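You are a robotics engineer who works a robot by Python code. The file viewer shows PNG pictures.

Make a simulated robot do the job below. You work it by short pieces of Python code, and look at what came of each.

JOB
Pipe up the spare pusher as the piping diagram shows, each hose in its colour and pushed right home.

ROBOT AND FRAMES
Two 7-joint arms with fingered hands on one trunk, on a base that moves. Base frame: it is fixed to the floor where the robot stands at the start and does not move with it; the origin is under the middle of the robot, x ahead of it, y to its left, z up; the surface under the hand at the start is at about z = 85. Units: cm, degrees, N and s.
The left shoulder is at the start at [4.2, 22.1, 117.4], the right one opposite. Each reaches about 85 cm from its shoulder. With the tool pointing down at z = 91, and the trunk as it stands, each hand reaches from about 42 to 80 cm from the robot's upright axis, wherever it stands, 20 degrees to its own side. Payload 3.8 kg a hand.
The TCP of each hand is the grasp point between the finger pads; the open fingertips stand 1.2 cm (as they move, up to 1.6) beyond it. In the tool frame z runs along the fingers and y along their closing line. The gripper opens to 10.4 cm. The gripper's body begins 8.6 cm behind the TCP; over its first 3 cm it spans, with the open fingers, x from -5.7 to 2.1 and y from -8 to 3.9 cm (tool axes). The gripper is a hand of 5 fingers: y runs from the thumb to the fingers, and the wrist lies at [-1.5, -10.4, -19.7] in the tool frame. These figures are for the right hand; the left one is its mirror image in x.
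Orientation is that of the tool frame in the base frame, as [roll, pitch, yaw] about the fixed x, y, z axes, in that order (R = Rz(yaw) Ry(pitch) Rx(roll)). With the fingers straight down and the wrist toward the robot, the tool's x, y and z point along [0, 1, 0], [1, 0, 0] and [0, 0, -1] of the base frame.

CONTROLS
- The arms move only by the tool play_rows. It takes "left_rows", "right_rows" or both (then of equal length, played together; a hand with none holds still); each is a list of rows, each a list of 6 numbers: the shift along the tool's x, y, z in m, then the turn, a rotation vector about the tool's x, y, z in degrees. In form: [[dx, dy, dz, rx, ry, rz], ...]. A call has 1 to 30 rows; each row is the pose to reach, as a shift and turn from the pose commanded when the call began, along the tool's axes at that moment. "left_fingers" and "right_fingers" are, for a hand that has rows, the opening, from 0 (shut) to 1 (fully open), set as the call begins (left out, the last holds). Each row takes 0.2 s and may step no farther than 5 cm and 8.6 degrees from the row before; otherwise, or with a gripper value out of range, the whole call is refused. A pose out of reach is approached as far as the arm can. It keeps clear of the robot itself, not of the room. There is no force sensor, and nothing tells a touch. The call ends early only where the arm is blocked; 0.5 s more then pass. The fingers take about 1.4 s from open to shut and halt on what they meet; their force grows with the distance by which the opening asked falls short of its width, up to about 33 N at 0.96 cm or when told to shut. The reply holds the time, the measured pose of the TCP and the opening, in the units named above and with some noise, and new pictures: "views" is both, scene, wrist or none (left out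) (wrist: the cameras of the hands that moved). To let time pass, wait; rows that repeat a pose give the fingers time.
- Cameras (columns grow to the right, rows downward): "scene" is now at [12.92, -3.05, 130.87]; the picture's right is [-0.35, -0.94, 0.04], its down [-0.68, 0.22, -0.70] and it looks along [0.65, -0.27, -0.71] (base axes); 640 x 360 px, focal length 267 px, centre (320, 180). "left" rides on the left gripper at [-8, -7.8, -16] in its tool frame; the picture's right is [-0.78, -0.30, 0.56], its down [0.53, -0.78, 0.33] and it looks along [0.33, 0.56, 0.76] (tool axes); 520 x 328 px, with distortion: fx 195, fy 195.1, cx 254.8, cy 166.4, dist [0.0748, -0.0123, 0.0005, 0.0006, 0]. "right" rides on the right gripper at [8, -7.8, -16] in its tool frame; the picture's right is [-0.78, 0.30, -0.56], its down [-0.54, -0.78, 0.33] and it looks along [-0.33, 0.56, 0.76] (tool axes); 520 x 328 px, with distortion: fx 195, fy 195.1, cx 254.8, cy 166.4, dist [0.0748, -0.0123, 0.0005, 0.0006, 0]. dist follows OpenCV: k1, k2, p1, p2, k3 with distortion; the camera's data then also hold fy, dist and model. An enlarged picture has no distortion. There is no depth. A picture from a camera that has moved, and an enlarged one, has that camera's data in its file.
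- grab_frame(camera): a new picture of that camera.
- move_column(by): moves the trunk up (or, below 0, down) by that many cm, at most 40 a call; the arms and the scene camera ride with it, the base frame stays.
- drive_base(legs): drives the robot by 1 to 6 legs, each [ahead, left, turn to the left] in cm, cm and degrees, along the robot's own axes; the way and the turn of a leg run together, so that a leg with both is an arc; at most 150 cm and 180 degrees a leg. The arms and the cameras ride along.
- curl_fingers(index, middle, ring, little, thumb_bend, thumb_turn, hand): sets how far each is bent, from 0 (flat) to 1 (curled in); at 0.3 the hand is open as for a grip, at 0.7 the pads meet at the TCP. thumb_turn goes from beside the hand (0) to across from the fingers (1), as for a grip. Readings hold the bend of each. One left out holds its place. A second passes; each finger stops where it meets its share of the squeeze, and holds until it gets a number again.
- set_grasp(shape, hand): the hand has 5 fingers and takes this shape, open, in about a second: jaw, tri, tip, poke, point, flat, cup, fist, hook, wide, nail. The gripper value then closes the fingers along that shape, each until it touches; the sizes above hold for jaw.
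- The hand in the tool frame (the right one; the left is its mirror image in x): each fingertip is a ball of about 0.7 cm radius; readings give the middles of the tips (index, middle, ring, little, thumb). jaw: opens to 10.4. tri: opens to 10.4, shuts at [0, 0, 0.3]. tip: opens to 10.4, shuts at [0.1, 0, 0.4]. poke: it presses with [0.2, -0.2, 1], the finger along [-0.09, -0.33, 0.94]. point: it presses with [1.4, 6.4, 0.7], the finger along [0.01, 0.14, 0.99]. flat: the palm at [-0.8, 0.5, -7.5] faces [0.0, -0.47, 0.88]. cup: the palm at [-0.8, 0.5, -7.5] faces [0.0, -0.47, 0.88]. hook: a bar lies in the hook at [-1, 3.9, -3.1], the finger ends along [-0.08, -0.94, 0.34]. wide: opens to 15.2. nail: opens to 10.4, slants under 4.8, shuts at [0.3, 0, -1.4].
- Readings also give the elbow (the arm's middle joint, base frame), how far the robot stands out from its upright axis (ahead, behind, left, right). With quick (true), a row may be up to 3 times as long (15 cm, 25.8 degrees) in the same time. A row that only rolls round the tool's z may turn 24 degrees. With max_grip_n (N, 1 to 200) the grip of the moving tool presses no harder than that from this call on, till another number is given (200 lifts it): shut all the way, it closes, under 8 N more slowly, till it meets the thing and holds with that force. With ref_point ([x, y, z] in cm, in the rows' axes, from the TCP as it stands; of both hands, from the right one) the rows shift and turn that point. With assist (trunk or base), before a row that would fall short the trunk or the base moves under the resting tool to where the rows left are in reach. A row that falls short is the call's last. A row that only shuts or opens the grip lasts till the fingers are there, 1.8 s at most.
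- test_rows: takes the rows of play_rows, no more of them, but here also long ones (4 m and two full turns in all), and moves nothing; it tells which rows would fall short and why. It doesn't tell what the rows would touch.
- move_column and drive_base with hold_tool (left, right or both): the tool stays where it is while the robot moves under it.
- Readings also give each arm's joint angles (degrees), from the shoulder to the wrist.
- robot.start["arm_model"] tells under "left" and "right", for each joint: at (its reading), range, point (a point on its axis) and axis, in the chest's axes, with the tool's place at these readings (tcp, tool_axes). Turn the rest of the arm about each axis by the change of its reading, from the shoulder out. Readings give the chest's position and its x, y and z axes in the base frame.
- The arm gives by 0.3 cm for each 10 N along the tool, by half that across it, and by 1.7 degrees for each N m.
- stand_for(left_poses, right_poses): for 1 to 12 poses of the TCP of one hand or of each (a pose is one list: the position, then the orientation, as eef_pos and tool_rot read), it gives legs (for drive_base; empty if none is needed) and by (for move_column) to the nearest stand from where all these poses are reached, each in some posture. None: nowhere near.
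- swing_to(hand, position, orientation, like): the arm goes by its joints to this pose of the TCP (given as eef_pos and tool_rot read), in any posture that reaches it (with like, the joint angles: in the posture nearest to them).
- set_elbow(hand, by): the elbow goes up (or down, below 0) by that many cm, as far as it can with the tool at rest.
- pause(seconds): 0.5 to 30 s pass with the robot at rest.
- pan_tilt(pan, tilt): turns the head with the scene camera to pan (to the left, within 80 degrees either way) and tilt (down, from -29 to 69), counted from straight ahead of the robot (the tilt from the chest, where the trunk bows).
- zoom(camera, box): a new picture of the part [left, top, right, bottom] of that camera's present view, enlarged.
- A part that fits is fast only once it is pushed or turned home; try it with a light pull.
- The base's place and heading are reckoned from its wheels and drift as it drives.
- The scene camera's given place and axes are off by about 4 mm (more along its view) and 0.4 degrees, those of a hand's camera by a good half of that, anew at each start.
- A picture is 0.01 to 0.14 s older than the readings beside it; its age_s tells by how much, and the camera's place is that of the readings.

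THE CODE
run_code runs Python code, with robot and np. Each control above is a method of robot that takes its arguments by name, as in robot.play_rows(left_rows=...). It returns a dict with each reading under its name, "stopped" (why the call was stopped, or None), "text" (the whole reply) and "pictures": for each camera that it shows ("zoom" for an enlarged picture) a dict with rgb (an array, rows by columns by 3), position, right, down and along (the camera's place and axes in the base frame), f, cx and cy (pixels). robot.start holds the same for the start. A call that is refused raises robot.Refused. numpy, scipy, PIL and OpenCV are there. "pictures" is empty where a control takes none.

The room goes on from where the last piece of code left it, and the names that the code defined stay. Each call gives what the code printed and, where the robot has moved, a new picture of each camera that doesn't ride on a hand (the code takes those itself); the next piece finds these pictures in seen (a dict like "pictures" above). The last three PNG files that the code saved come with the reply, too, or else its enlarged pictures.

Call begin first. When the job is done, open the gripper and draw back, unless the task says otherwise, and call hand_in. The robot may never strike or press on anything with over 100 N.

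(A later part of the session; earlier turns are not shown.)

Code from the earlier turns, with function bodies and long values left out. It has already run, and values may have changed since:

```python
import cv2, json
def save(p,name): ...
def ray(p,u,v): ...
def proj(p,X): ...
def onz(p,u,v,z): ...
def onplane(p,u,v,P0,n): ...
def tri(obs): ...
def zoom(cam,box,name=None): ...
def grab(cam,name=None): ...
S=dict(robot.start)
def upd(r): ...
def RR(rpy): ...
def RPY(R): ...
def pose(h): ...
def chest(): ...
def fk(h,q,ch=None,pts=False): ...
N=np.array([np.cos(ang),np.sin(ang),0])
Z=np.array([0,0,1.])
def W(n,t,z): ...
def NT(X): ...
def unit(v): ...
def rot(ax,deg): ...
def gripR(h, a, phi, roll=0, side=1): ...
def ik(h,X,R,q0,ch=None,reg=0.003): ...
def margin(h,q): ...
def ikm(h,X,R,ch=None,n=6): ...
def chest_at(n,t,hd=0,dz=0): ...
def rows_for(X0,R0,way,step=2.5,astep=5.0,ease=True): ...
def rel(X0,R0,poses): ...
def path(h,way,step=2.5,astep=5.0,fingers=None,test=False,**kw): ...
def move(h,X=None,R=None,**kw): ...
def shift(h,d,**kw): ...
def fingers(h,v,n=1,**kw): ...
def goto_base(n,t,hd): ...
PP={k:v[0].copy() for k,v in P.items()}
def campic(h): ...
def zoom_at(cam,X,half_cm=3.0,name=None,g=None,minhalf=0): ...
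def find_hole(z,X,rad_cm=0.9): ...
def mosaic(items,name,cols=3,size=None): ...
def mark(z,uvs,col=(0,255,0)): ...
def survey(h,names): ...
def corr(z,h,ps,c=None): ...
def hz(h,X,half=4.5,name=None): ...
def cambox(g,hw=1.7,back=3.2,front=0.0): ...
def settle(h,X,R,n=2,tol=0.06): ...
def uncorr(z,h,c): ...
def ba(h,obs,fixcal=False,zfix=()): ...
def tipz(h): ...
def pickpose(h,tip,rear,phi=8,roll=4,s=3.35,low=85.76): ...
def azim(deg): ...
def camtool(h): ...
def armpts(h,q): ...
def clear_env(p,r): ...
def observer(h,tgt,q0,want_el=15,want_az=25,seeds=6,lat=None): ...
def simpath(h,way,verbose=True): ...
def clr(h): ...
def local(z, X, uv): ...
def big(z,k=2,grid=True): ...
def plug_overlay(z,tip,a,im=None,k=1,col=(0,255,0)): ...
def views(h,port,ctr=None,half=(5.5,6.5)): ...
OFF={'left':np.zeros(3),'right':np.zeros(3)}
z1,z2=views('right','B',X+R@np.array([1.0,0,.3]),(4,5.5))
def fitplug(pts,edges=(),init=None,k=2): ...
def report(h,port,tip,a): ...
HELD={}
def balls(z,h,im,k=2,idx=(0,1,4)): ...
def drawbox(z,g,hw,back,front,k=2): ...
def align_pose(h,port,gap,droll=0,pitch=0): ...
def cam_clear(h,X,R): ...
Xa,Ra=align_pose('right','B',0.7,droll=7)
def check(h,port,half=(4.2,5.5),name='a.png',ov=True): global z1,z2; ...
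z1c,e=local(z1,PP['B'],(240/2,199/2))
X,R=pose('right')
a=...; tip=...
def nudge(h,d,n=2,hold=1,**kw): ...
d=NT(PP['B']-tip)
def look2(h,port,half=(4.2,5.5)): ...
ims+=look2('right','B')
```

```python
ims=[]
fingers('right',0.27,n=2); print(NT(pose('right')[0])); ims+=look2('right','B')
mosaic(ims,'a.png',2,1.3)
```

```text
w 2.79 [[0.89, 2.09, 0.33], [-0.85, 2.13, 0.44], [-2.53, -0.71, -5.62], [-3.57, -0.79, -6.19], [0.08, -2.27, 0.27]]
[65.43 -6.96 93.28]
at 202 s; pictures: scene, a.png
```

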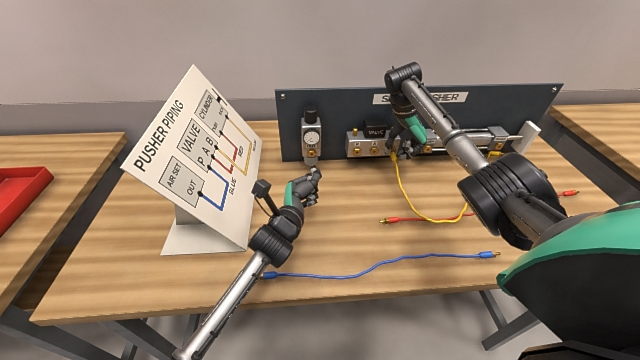

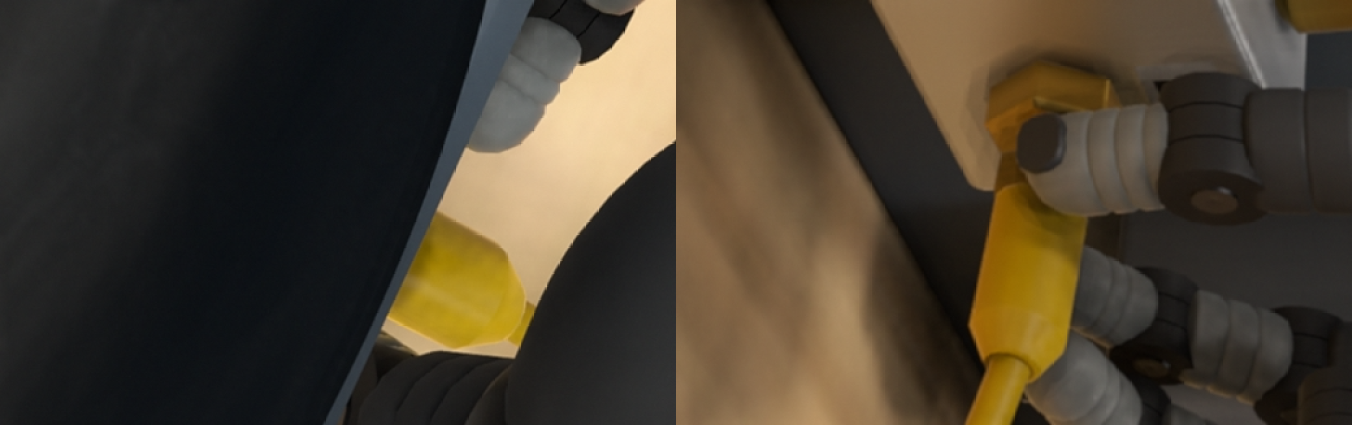

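```python
def deep_pose(h,port,gap,roll,phi=14,depth=0.55,droop=0.12,s=2.05):
    sx=1 if h=='right' else -1
    R=gripR(h,N,phi,roll*sx); c=PP[port]-(gap+s)*N-droop*Z
    return c-R@np.array([0,-0.15,-depth]),R
Xd,Rd=deep_pose('right','B',0.45,18); print(NT(Xd),cam_clear('right',Xd+1.0*N,Rd))
X,R=pose('right')
path('right',[(X-1.0*N,R),(Xd-1.1*Rd[:,2],Rd),(Xd,Rd)],step=0.6,astep=3)
settle('right',Xd,Rd,n=1)
mosaic(look2('right','B'),'a.png',2,1.3)
```

```text
[64.65 -6.36 91.86] cam max n 71.5 min z 110.4
right at [64.71 -6.25 91.6 ] err 0.29 cm 0.4 deg q [ 36.  40. -15.  75.  20. -98. 114.] w 2.78
settled [64.67 -6.39 91.94] [ 0.02 -0.03  0.08] 0.64
at 204 s; pictures: scene, a.png
```

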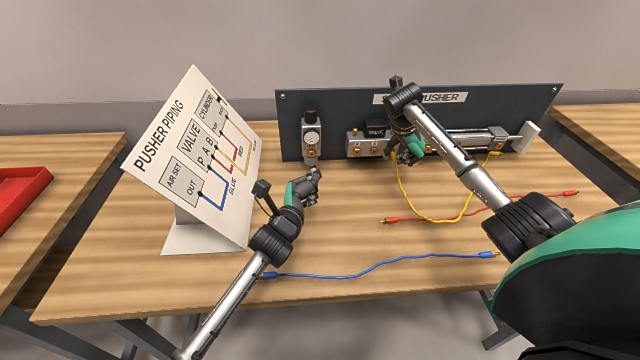

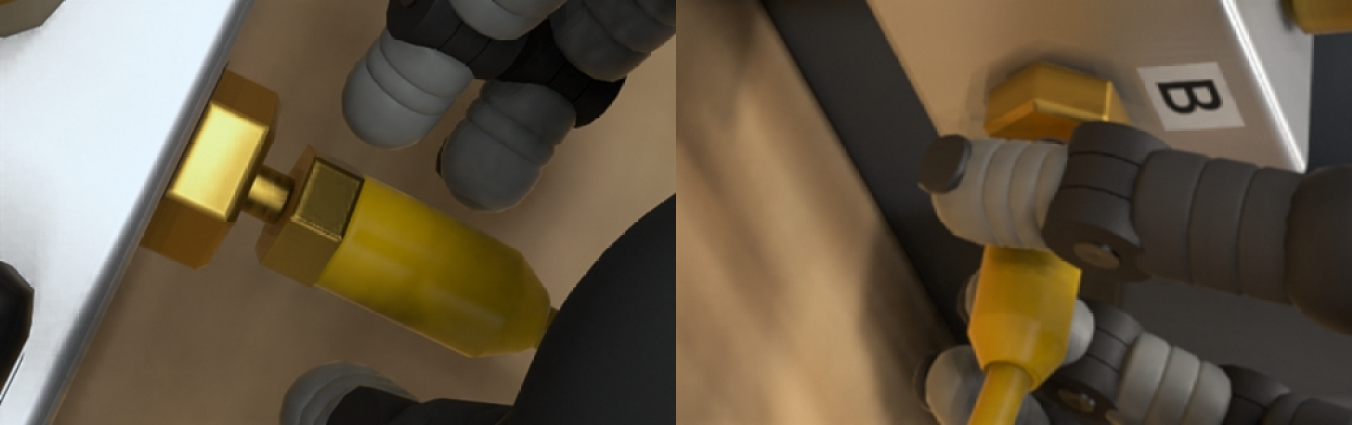

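```python
nudge('right',-0.3*N,1)
ims=[]
for F in (7,15,26):
    fingers('right',0,max_grip_n=F,n=2); print(F,NT(pose('right')[0]))
    if F>7: ims+=look2('right','B')
mosaic(ims,'a.png',2,1.3)
```

```text
nudged [-0.3  0.  -0. ] moved [-0.37 -0.04 -0.08] w 2.78 [0.89, 2.09, 0.33] [-0.85, 2.13, 0.44] [0.08, -2.27, 0.27]
w 0.54 [[0.83, 0.93, 0.4], [-0.93, 0.5, 0.31], [-2.45, -0.72, -6.0], [-3.62, -0.63, -6.59], [0.0, -1.08, 0.21]]
7 [64.29 -6.32 91.87]
w 0.42 [[0.85, 0.81, 0.39], [-0.88, 0.31, 0.22], [-2.43, -0.47, -6.5], [-3.66, -0.62, -7.0], [-0.02, -0.91, 0.18]]
15 [64.38 -6.33 91.71]
w 0.02 [[0.88, 0.69, 0.34], [-0.74, 0.22, 0.13], [-2.46, -0.4, -6.52], [-3.66, -0.62, -7.0], [0.0, -0.69, 0.07]]
26 [64.22 -6.24 91.59]
at 208 s; pictures: scene, a.png
```

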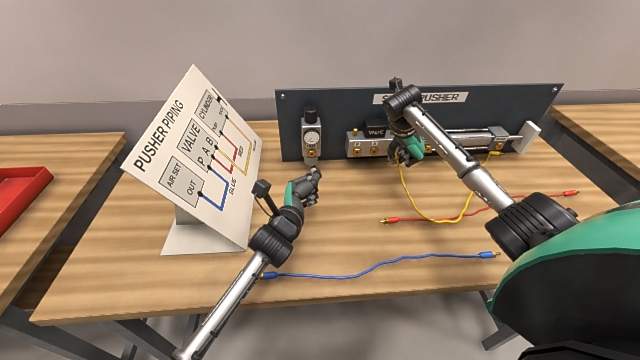

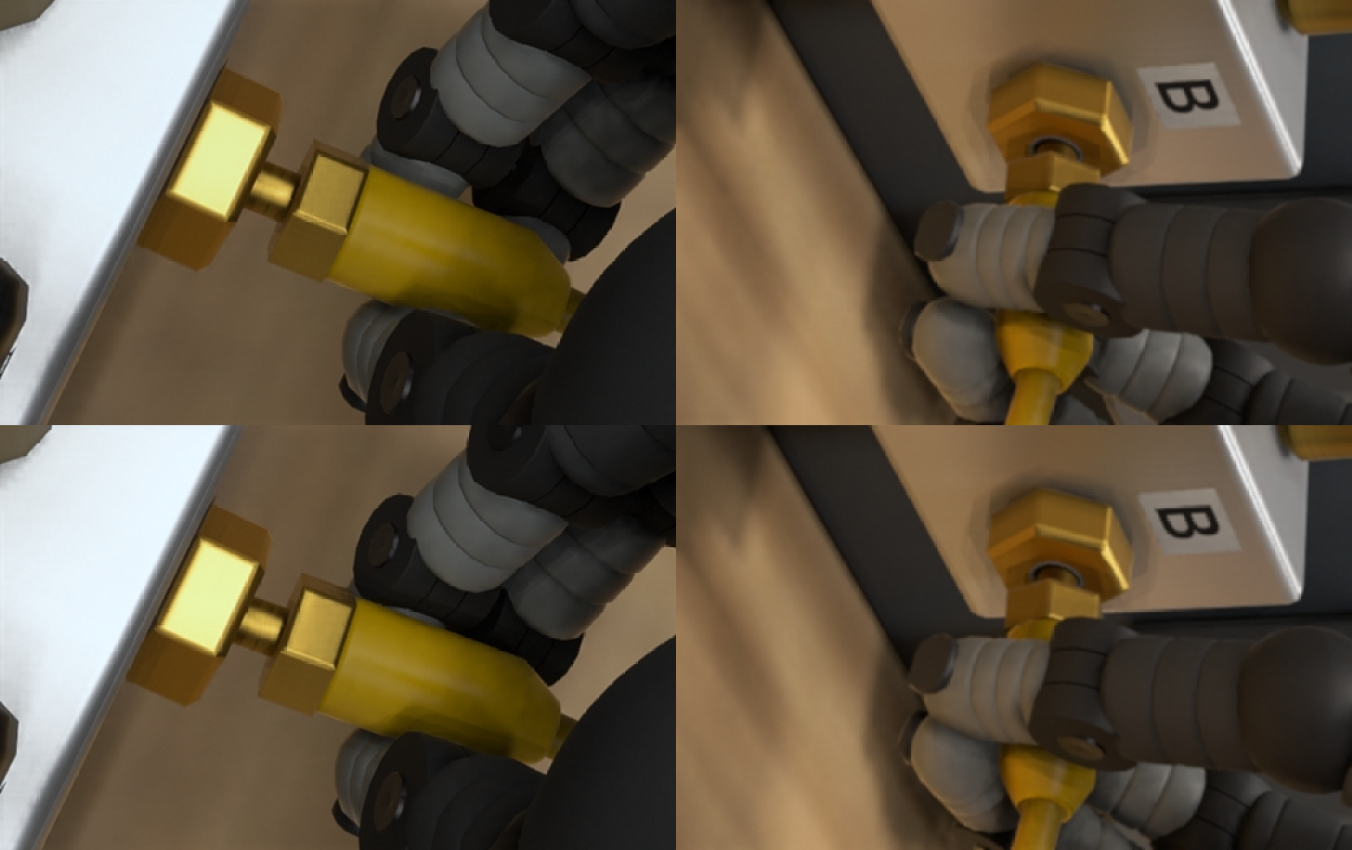

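```python
fingers('right',0.25,n=2); print(NT(pose('right')[0]))
Xd,Rd=deep_pose('right','B',0.6,18,phi=5,depth=-0.15,droop=0.08,s=2.1); print(NT(Xd),cam_clear('right',Xd+1.3*N,Rd))
move('right',Xd,Rd,step=0.4,astep=3)
settle('right',Xd,Rd,n=1)
ims=look2('right','B')
fingers('right',0,max_grip_n=12,n=2); print(NT(pose('right')[0]))
ims+=look2('right','B')
mosaic(ims,'a.png',2,1.3)
```

```text
w 2.68 [[0.91, 2.08, 0.35], [-0.75, 2.1, 0.38], [-2.58, -0.73, -5.61], [-3.58, -0.78, -6.21], [0.0, -2.11, 0.3]]
[64.3  -6.46 91.9 ]
[64.3  -6.57 92.55] cam max n 74.4 min z 110.2
right at [64.33 -6.6  92.53] err 0.04 cm 0.4 deg q [  43.   40.  -18.   68.   24. -103.  107.] w 2.7
settled [64.33 -6.6  92.53] [ 0.02 -0.03 -0.02] 0.36
w 1.05 [[0.94, 1.1, 0.32], [-0.85, 1.17, 0.28], [-2.55, -0.63, -6.25], [-3.69, -0.79, -6.7], [-0.04, -1.29, 0.29]]
[64.33 -6.59 92.5 ]
at 213 s; pictures: scene, a.png
```

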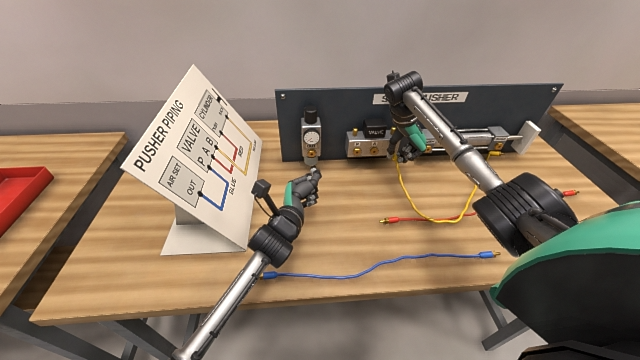

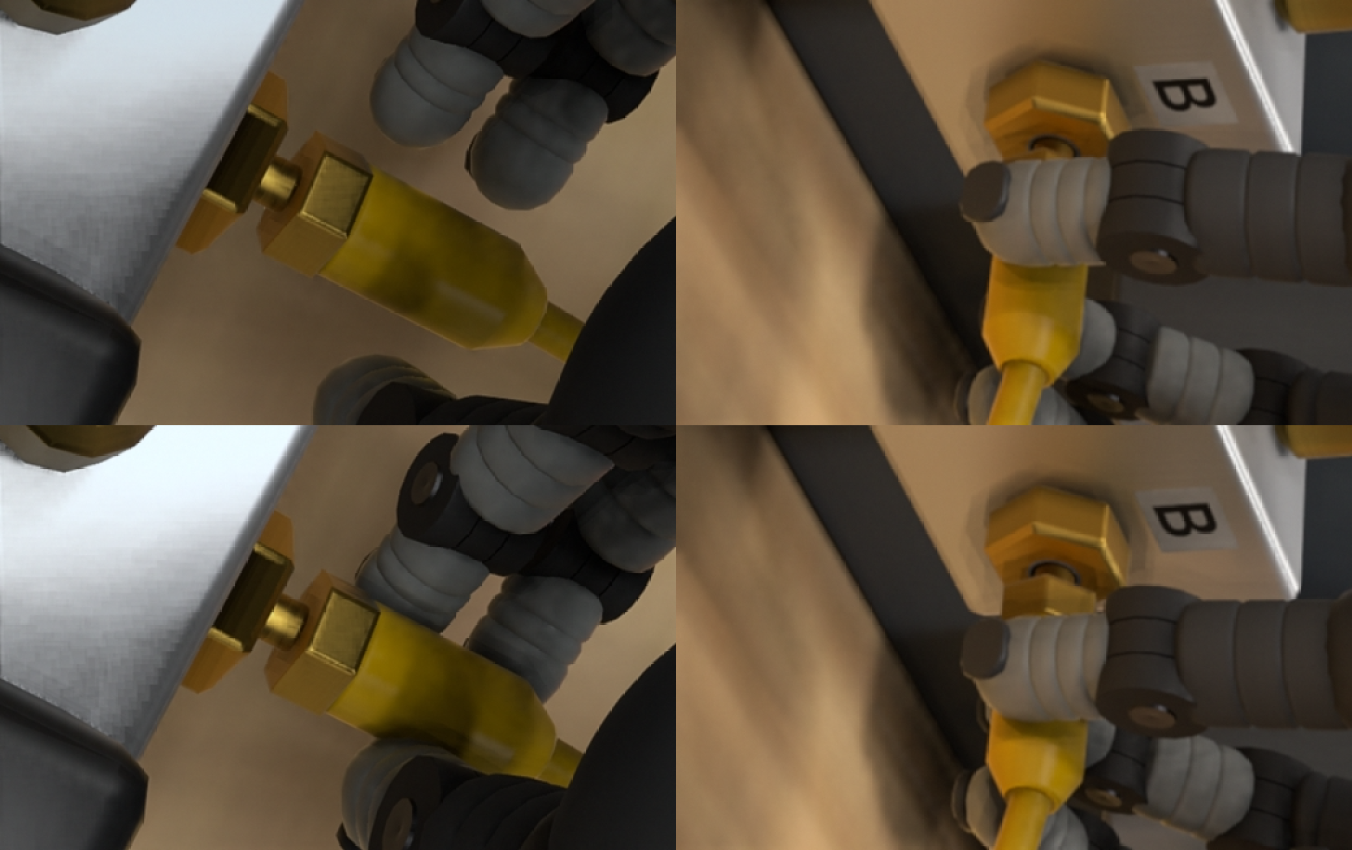

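```python
fingers('right',0,max_grip_n=28,n=1); print(NT(pose('right')[0]))
nudge('right',0.9*N,3,hold=1); ims=look2('right','B'); print(NT(pose('right')[0]))
mosaic(ims,'a.png',2,1.3)
```

```text
w 0.78 [[0.66, 1.12, 0.43], [-0.89, 1.05, 0.51], [-2.54, -0.5, -6.53], [-3.64, -0.44, -6.99], [0.09, -1.23, 0.27]]
[64.37 -6.56 92.5 ]
nudged [ 0.9 -0.   0. ] moved [-0.3  -0.02 -0.19] w 0.77 [0.3, 1.14, 0.35] [-0.84, 0.61, 0.09] [0.15, -1.1, 0.23]
[64.07 -6.58 92.31]
at 214 s; pictures: scene, a.png
```

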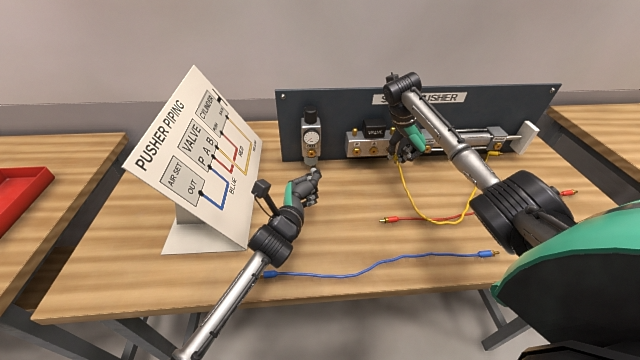

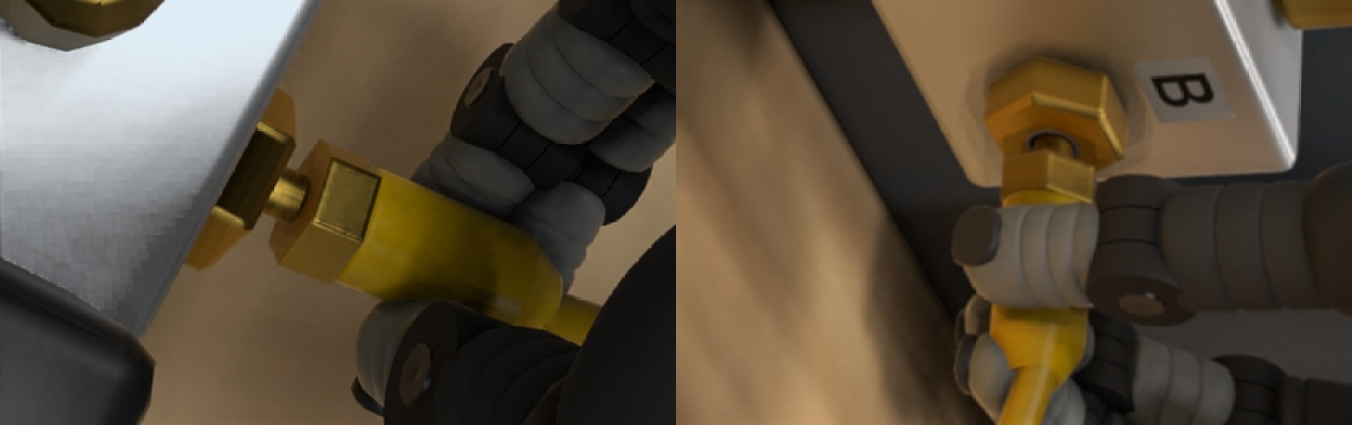

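```python
print(S['text']); print(RPY(Rd))
gr=grab('right'); C=gr['position']; print(NT(C))
zl=hz('left',C-6*Z-2*N,22,'a.png')
```

```text
time: 214.4
left_eef_pos: [54.71, -0.83, 96.82]
left_tool_rot: [-82.1, 67.4, -158.0]
left_gripper_width: 9.62
left_shape: fist
left_bend: [1.0, 1.0, 1.0, 1.0, 0.86, 0.85]
left_fingertips: [[-0.58, -0.51, -5.8], [0.98, -0.7, -5.64], [2.42, -0.99, -6.29], [3.66, -1.03, -6.65], [-1.99, 1.79, -2.01]]
left_joint angles: [26.6, -2.2, -54.1, 76.2, -10.8, -15.3, 139.6]
left_elbow: [17.52, 39.9, 99.86]
right_eef_pos: [59.94, -23.57, 92.31]
right_tool_rot: [-161.7, -3.9, -17.4]
right_gripper_width: 0.77
right_shape: tri
right_bend: [0.67, 0.71, 1.0, 1.0, 0.66, 1.0]
right_fingertips: [[0.3, 1.14, 0.35], [-0.84, 0.61, 0.09], [-2.46, -0.42, -6.5], [-3.64, -0.44, -6.99], [0.15, -1.1, 0.23]]
right_joint angles: [44.0, 39.6, -19.1, 65.1, 23.5, -102.8, 106.1]
right_elbow: [25.83, -18.4, 110.2]
right joints allow a turn about the tool's z of: [30.0, -160.0]
trunk travel left (down, up): [-32.9, 12.7]
robot x, y, heading: [3.44, 20.22, 4.6]
stands out: [56.1, 35.9, 34.3, 54.2]
chest position: [1.19, 20.02, 125.81]
chest axes: [[0.9963, 0.075, -0.0415], [-0.0751, 0.9972, -0.0014], [0.0413, 0.0045, 0.9991]]
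head pan, tilt: [-25.1, 41.9]
[-161.94   -4.75  -17.15]
[ 70.99  -4.45 110.52]
at 214 s; pictures: a.png
```

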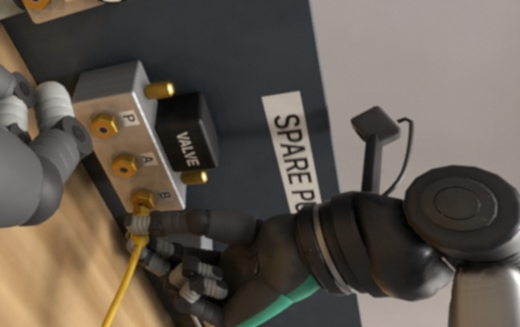

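```python
upd(robot.pause(seconds=0.5)); print(NT(pose('right')[0]),S['right_tool_rot'],S['right_fingertips'])
ims=look2('right','B')
fingers('right',0.25,n=2); print(NT(pose('right')[0]),S['right_tool_rot'])
ims+=look2('right','B')
mosaic(ims,'a.png',2,1.3)
```

```text
[64.08 -6.59 92.3 ] [-161.7, -3.9, -17.4] [[0.3, 1.14, 0.35], [-0.84, 0.61, 0.09], [-2.46, -0.42, -6.5], [-3.64, -0.44, -6.99], [0.15, -1.1, 0.23]]
w 2.73 [[0.85, 1.95, 0.36], [-0.92, 2.05, 0.35], [-2.47, -0.74, -5.48], [-3.62, -0.87, -6.16], [0.02, -2.08, 0.31]]
[65.28 -6.7  92.54] [-161.6, -4.9, -17.3]
at 217 s; pictures: scene, a.png
```

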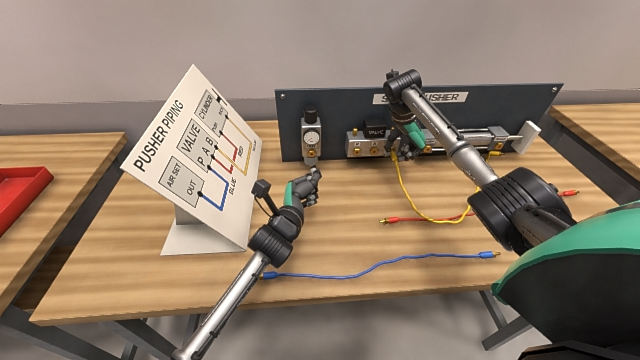

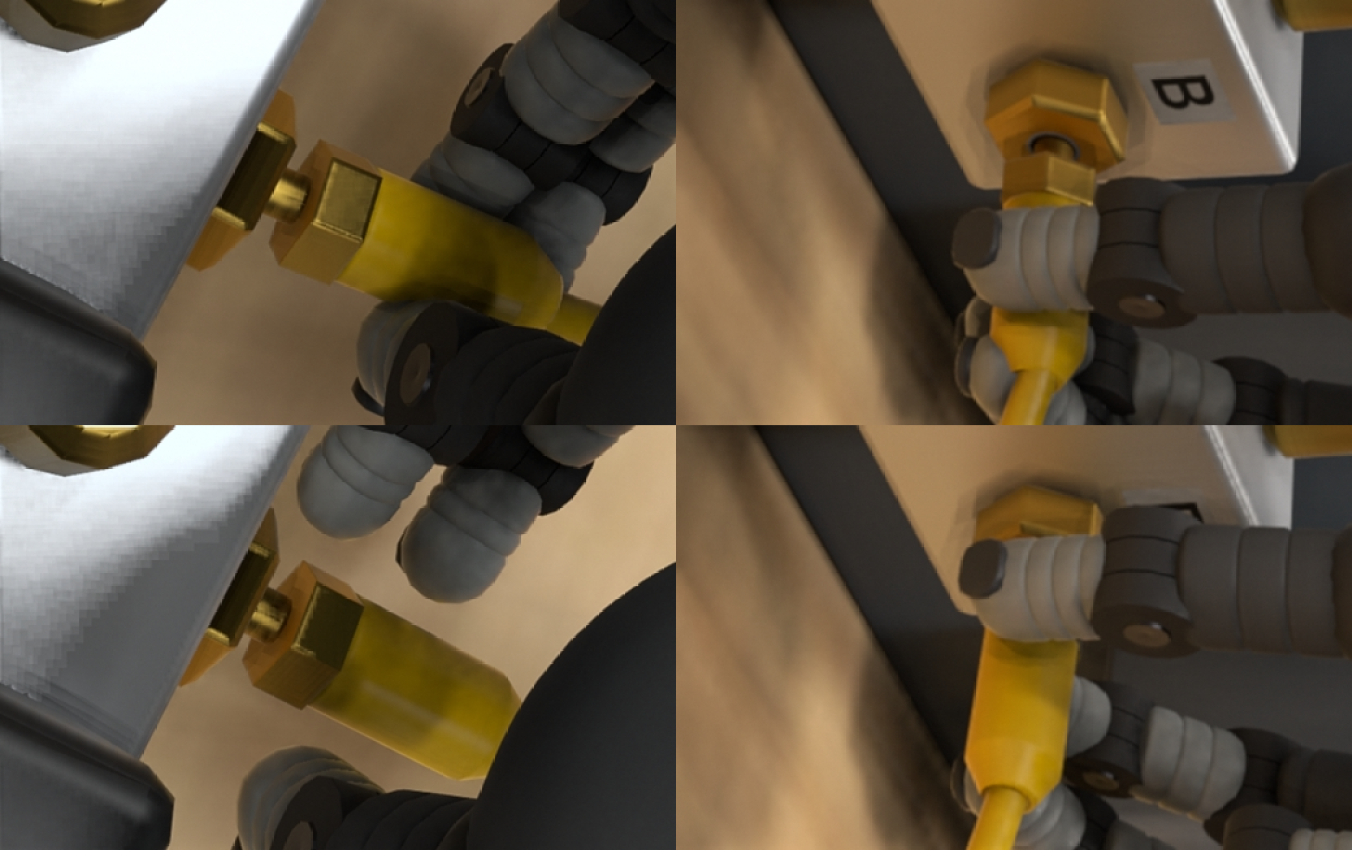

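```python
print(S['right_joint angles'],S['chest position'],S['chest axes'],S['robot x, y, heading'])
q=np.array(S['right_joint angles']); ql=np.array([44.0, 39.6, -19.1, 65.1, 23.5, -102.8, 106.1])
print('dq',ql-q)
X0,R0=fk('right',q); J=np.array([(fk('right',q+np.eye(7)[i]*0.1)[0]-X0)/np.radians(0.1)/100 for i in range(7)])
print('torque per N along -n',(J@-N).round(3))
print('fk shift',NT(fk('right',ql)[0]-X0))
X,R=pose('right')
move('right',X-1.6*N+0.2*Z,gripR('right',N,14,18),step=0.6,astep=3)
z1=hz('right',PP['B']-1.3*N,3.2); z2=hz('left',PP['B']-1.3*N,5); z2['position']=z2['position']+OFF['left']
def ticks(z,port):
    im=big(z)
    for s_ in(0,.5,1,1.5,2,3,4):
        p=proj(z,PP[port]-s_*N)*2; cv2.drawMarker(im,(int(p[0]),int(p[1])),(255,0,0),cv2.MARKER_CROSS,8,1)
    return im
mosaic([ticks(z1,'B')],'a.png',1);mosaic([ticks(z2,'B')],'b.png',1)
```

```text
[45.2, 39.3, -19.3, 63.9, 23.0, -101.7, 105.8] [1.63, 19.67, 125.71] [[0.9961, 0.0757, -0.0449], [-0.0757, 0.9971, 0.0005], [0.0448, 0.0029, 0.999]] [3.48, 20.21, 4.6]
dq [-1.2  0.3  0.2  1.2  0.5 -1.1  0.3]
torque per N along -n [-0.31 -0.04 -0.1  -0.11  0.06 -0.21 -0.03]
fk shift [-0.82 -0.01 -0.44]
right at [63.53 -6.43 92.79] err 0.31 cm 0.1 deg q [  33.   43.  -14.   80.   23. -100.  116.] w 2.74
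at 218 s; pictures: scene, a.png, b.png
```

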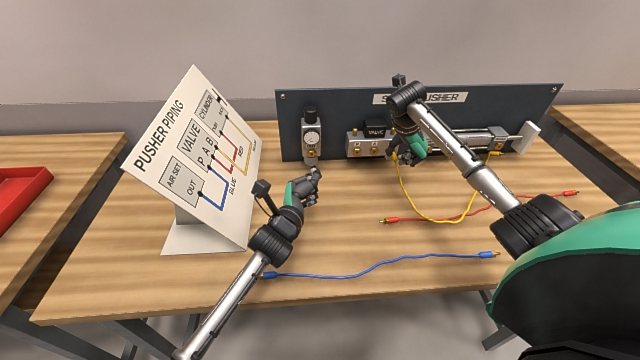

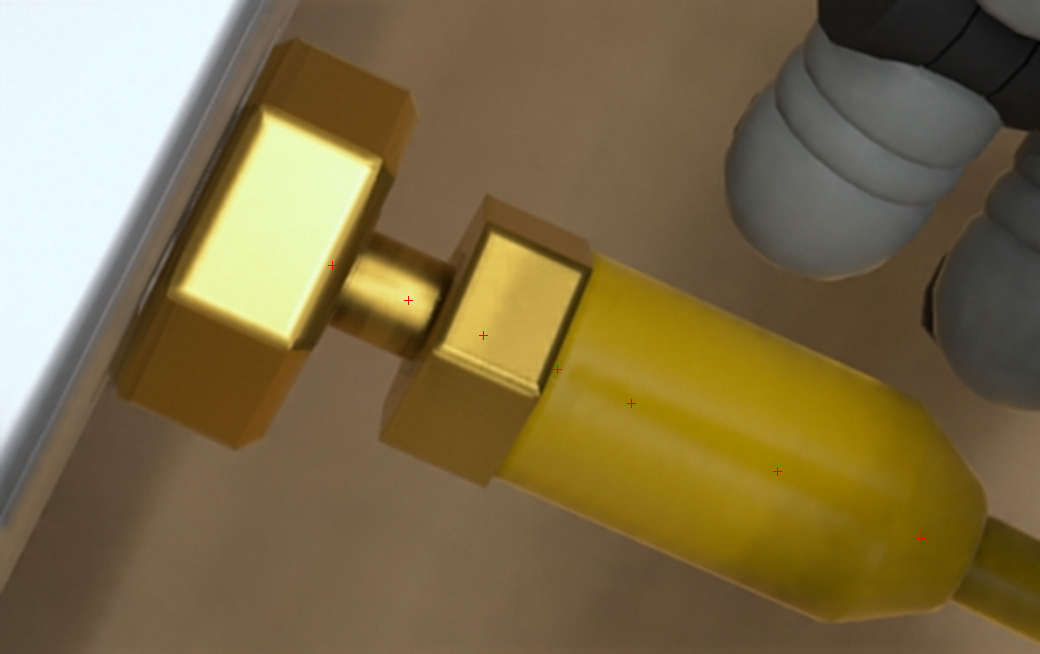

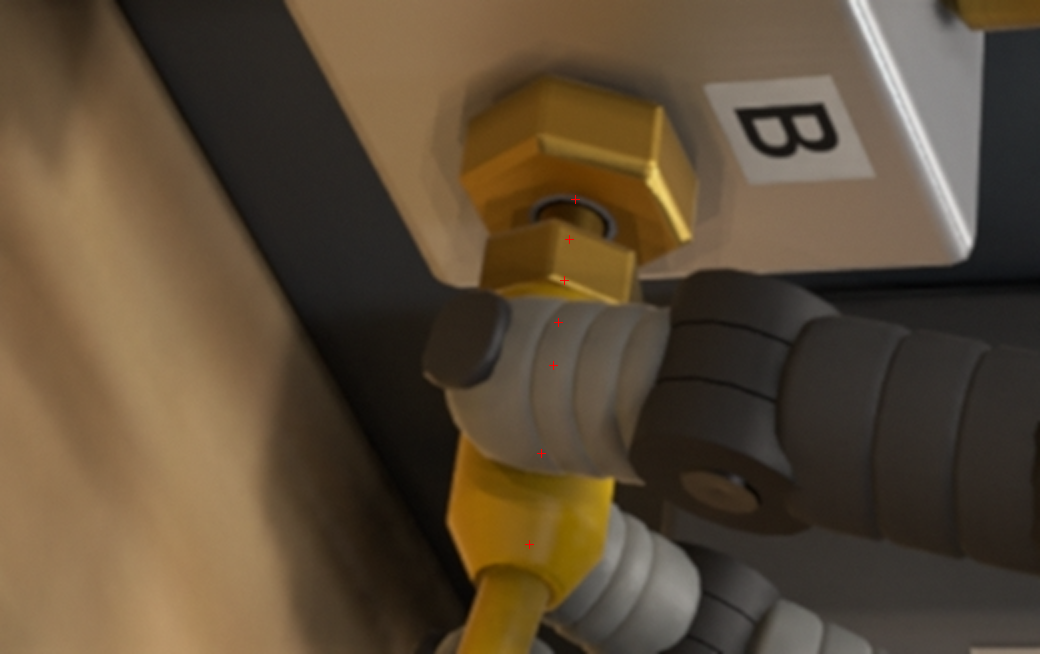

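```python
Xd,Rd=deep_pose('right','B',0.63,18,phi=5,depth=-0.32,droop=0.05,s=1.8); print(NT(Xd),cam_clear('right',Xd+1.3*N,Rd))
move('right',Xd,Rd,step=0.4,astep=3)
settle('right',Xd,Rd,n=2)
fingers('right',0,max_grip_n=15,n=2); Xc=pose('right')[0]; print(NT(Xc))
ims=look2('right','B')
for i in range(2):
    nudge('right',0.35*N,2,hold=0); print('  from start',NT(pose('right')[0]-Xc),S['right_tool_rot'],S['chest position'])
    ims+=look2('right','B')
mosaic(ims,'a.png',2,1.1)
```

```text
[64.56 -6.63 92.74] cam max n 74.7 min z 110.4
right at [64.73 -6.79 92.58] err 0.29 cm 0.2 deg q [  44.   40.  -19.   66.   23. -103.  106.] w 2.74
settled [64.45 -6.56 92.8 ] [-0.11  0.07  0.06] 0.3
w 1.11 [[0.86, 1.23, 0.26], [-0.93, 1.21, 0.41], [-2.37, -0.75, -6.11], [-3.62, -0.82, -6.74], [-0.01, -1.3, 0.29]]
[64.48 -6.57 92.76]
nudged [ 0.35 -0.    0.  ] moved [0.17 0.02 0.08] w 1.1 [0.81, 1.17, 0.26] [-0.93, 1.21, 0.41] [-0.1, -1.29, 0.25]
  from start [0.17 0.02 0.08] [-162.0, -4.6, -17.3] [1.35, 19.75, 125.74]
nudged [ 0.35 -0.    0.  ] moved [ 0.02 -0.15 -0.12] w 1.09 [0.81, 1.17, 0.26] [-0.93, 1.21, 0.41] [-0.28, -1.27, 0.31]
  from start [ 0.19 -0.13 -0.04] [-162.1, -4.4, -17.4] [1.43, 19.81, 125.81]
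at 223 s; pictures: scene, a.png
```

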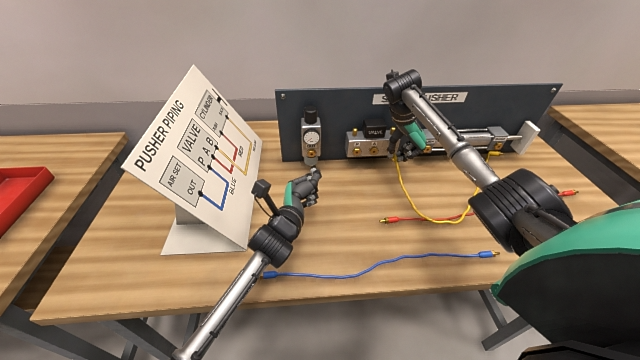

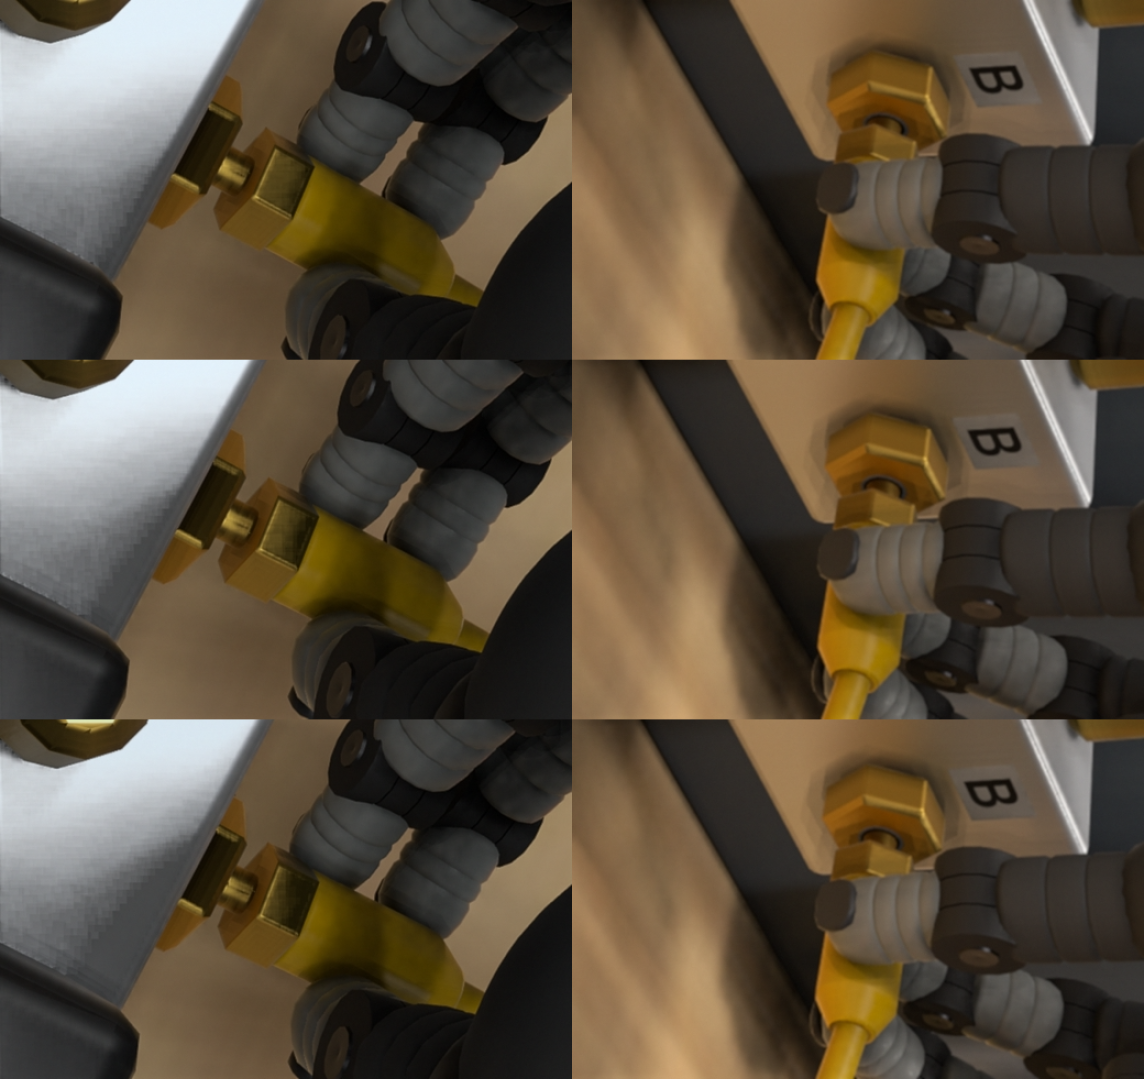

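```python
z1=hz('right',PP['B']-2.0*N,3.6); z2=hz('left',PP['B']-2*N,5); z2['position']=z2['position']+OFF['left']
mosaic([ticks(z1,'B')],'a.png',1);mosaic([ticks(z2,'B')],'b.png',1)
```

```text
at 223 s; pictures: a.png, b.png
```

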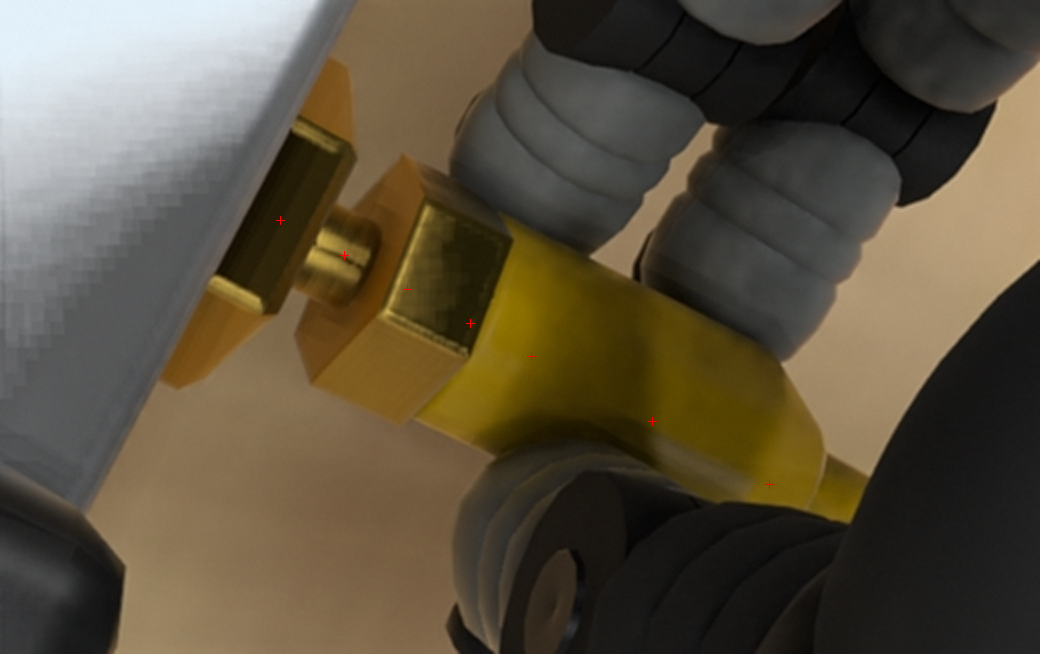

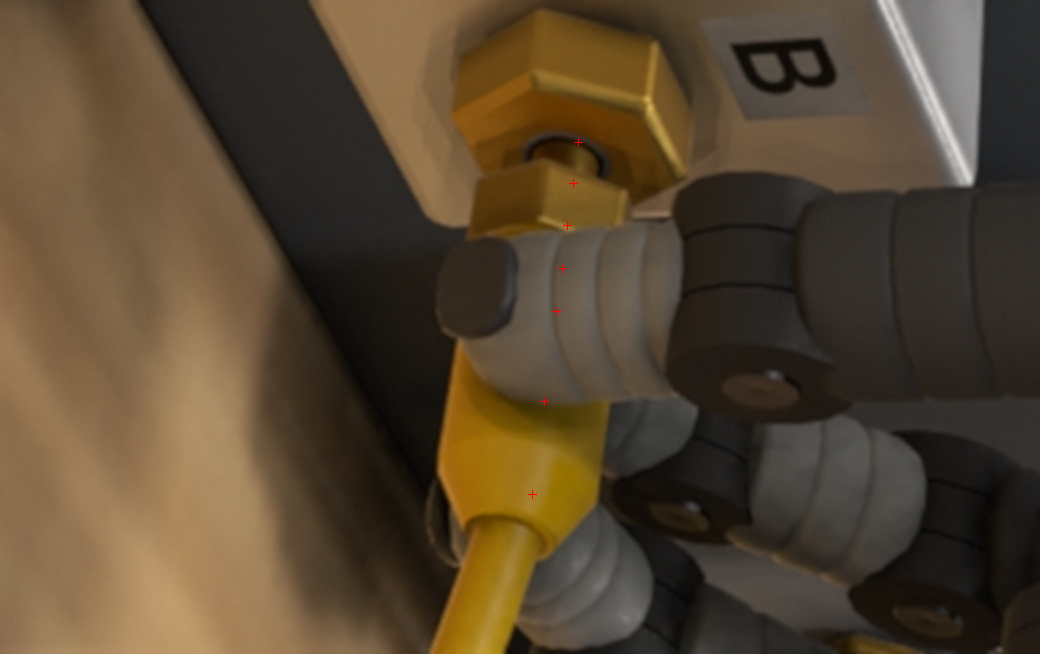

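```python
z2l,e=local(z2,PP['B'],(568/2,160/2)); OFF['left']=OFF['left']+e; print(NT(OFF['left']))
ims=[]
for d in (-0.7,-0.45):
    nudge('right',d*N,2,hold=0); print('  from start',NT(pose('right')[0]-Xc),S['right_tool_rot'],S['chest position'])
    ims+=look2('right','B')
mosaic(ims,'a.png',2,1.1)
```

```text
[-0.06  0.06 -0.26]
nudged [-0.7  0.  -0. ] moved [-0.18  0.1   0.06] w 1.11 [0.88, 1.21, 0.35] [-0.92, 1.2, 0.25] [0.02, -1.29, 0.27]
  from start [ 0.01 -0.03  0.02] [-162.0, -4.7, -17.2] [1.68, 19.75, 125.88]
nudged [-0.45  0.   -0.  ] moved [-0.49  0.16  0.02] w 1.11 [0.88, 1.21, 0.35] [-0.92, 1.2, 0.25] [0.11, -1.29, 0.33]
  from start [-0.48  0.13  0.04] [-162.0, -5.1, -17.3] [1.69, 19.76, 125.88]
at 225 s; pictures: scene, a.png
```

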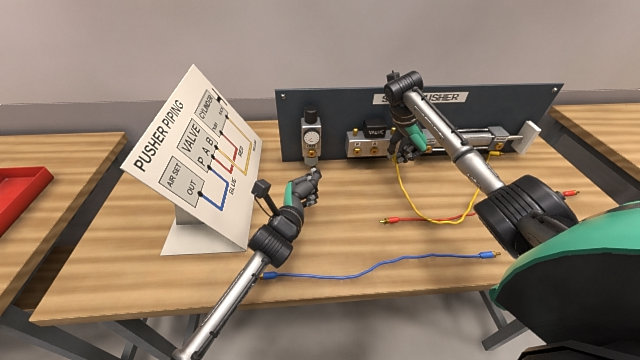

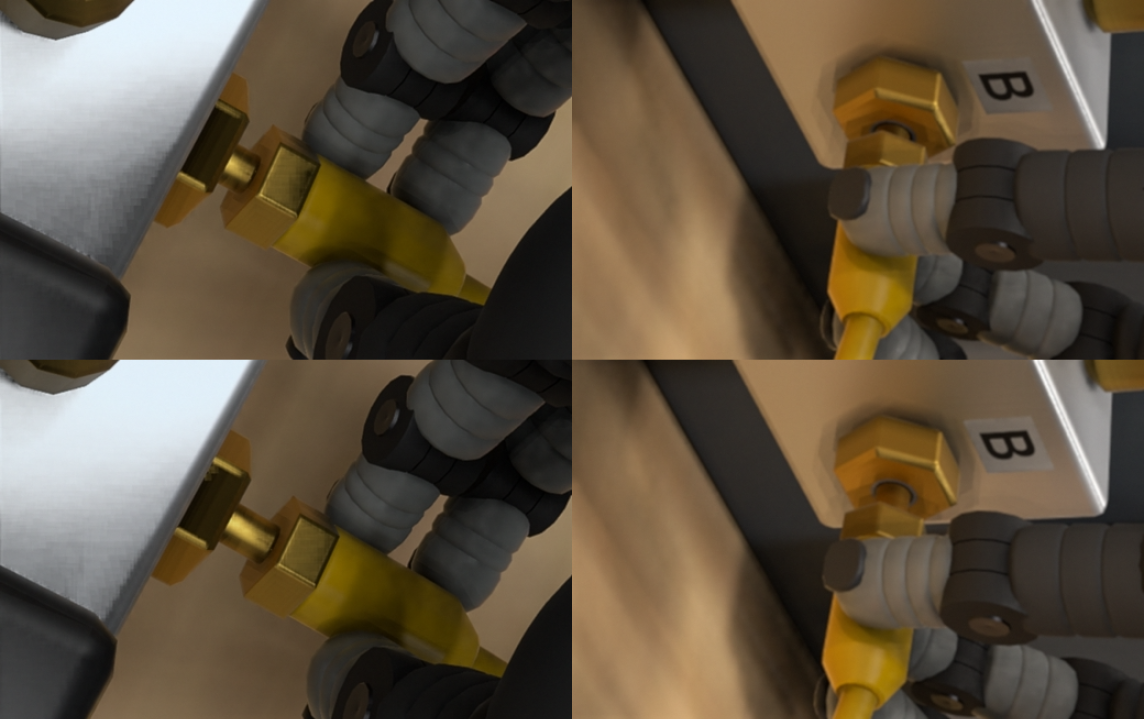

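```python
ims=[]
nudge('right',0.5*N+0.03*Z,2,hold=0,max_grip_n=19,right_fingers=0.0); print('  from start',NT(pose('right')[0]-Xc))
for d in (0.75,0.3):
    nudge('right',d*N,2,hold=0); print('  from start',NT(pose('right')[0]-Xc),S['right_tool_rot'],S['chest position'])
    ims+=look2('right','B')
    if S['right_gripper_width']<0.85: break
mosaic(ims,'a.png',2,1.3)
```

```text
nudged [0.5  0.   0.03] moved [ 0.22 -0.16 -0.09] w 1.01 [0.91, 1.2, 0.31] [-0.9, 1.24, 0.44] [-0.11, -1.37, 0.31]
  from start [-0.26 -0.02 -0.05]
nudged [ 0.75 -0.    0.  ] moved [ 0.48 -0.01  0.13] w 1.01 [0.91, 1.2, 0.31] [-0.9, 1.24, 0.44] [-0.22, -1.32, 0.26]
  from start [ 0.22 -0.03  0.08] [-162.1, -4.3, -17.3] [1.37, 19.77, 125.82]
nudged [ 0.3 -0.   0. ] moved [ 0.22 -0.08 -0.03] w 0.94 [0.73, 1.1, 0.31] [-0.9, 1.24, 0.44] [-0.22, -1.32, 0.26]
  from start [ 0.44 -0.12  0.05] [-162.1, -4.2, -17.3] [1.36, 19.97, 125.83]
at 227 s; pictures: scene, a.png
```

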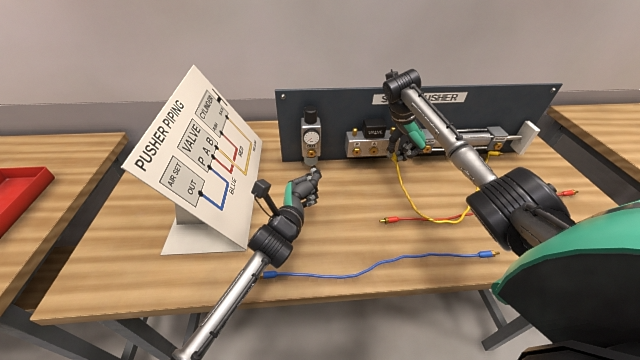

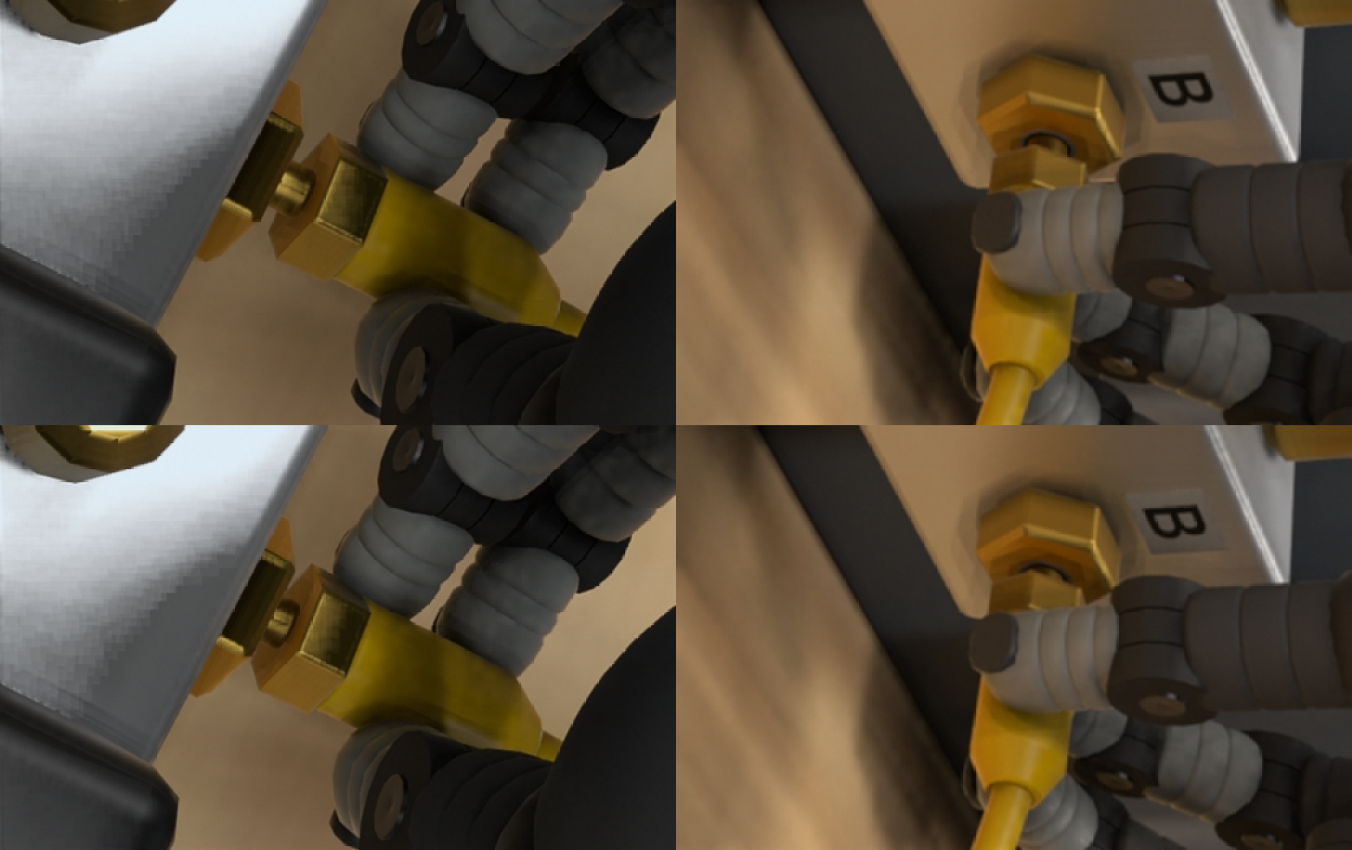

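```python
ims=[]
for d in (0.3,0.25):
    nudge('right',d*N,2,hold=0); print('  from start',NT(pose('right')[0]-Xc),S['right_tool_rot'],S['chest position'])
    ims+=look2('right','B')
    if S['right_gripper_width']<0.8: break
mosaic(ims,'a.png',2,1.3)
```

```text
nudged [ 0.3 -0.   0. ] moved [-0.01  0.03 -0.08] w 0.94 [0.73, 1.1, 0.31] [-0.9, 1.24, 0.44] [-0.45, -1.28, 0.33]
  from start [ 0.43 -0.09 -0.03] [-162.1, -4.1, -17.3] [1.32, 20.0, 125.83]
nudged [0.25 0.   0.  ] moved [0.87 0.12 0.19] w 0.94 [0.85, 0.92, 0.31] [-0.91, 1.1, 0.34] [0.06, -1.1, 0.14]
  from start [1.3  0.03 0.16] [-162.0, -4.5, -17.4] [1.51, 19.79, 125.83]
at 228 s; pictures: scene, a.png
```

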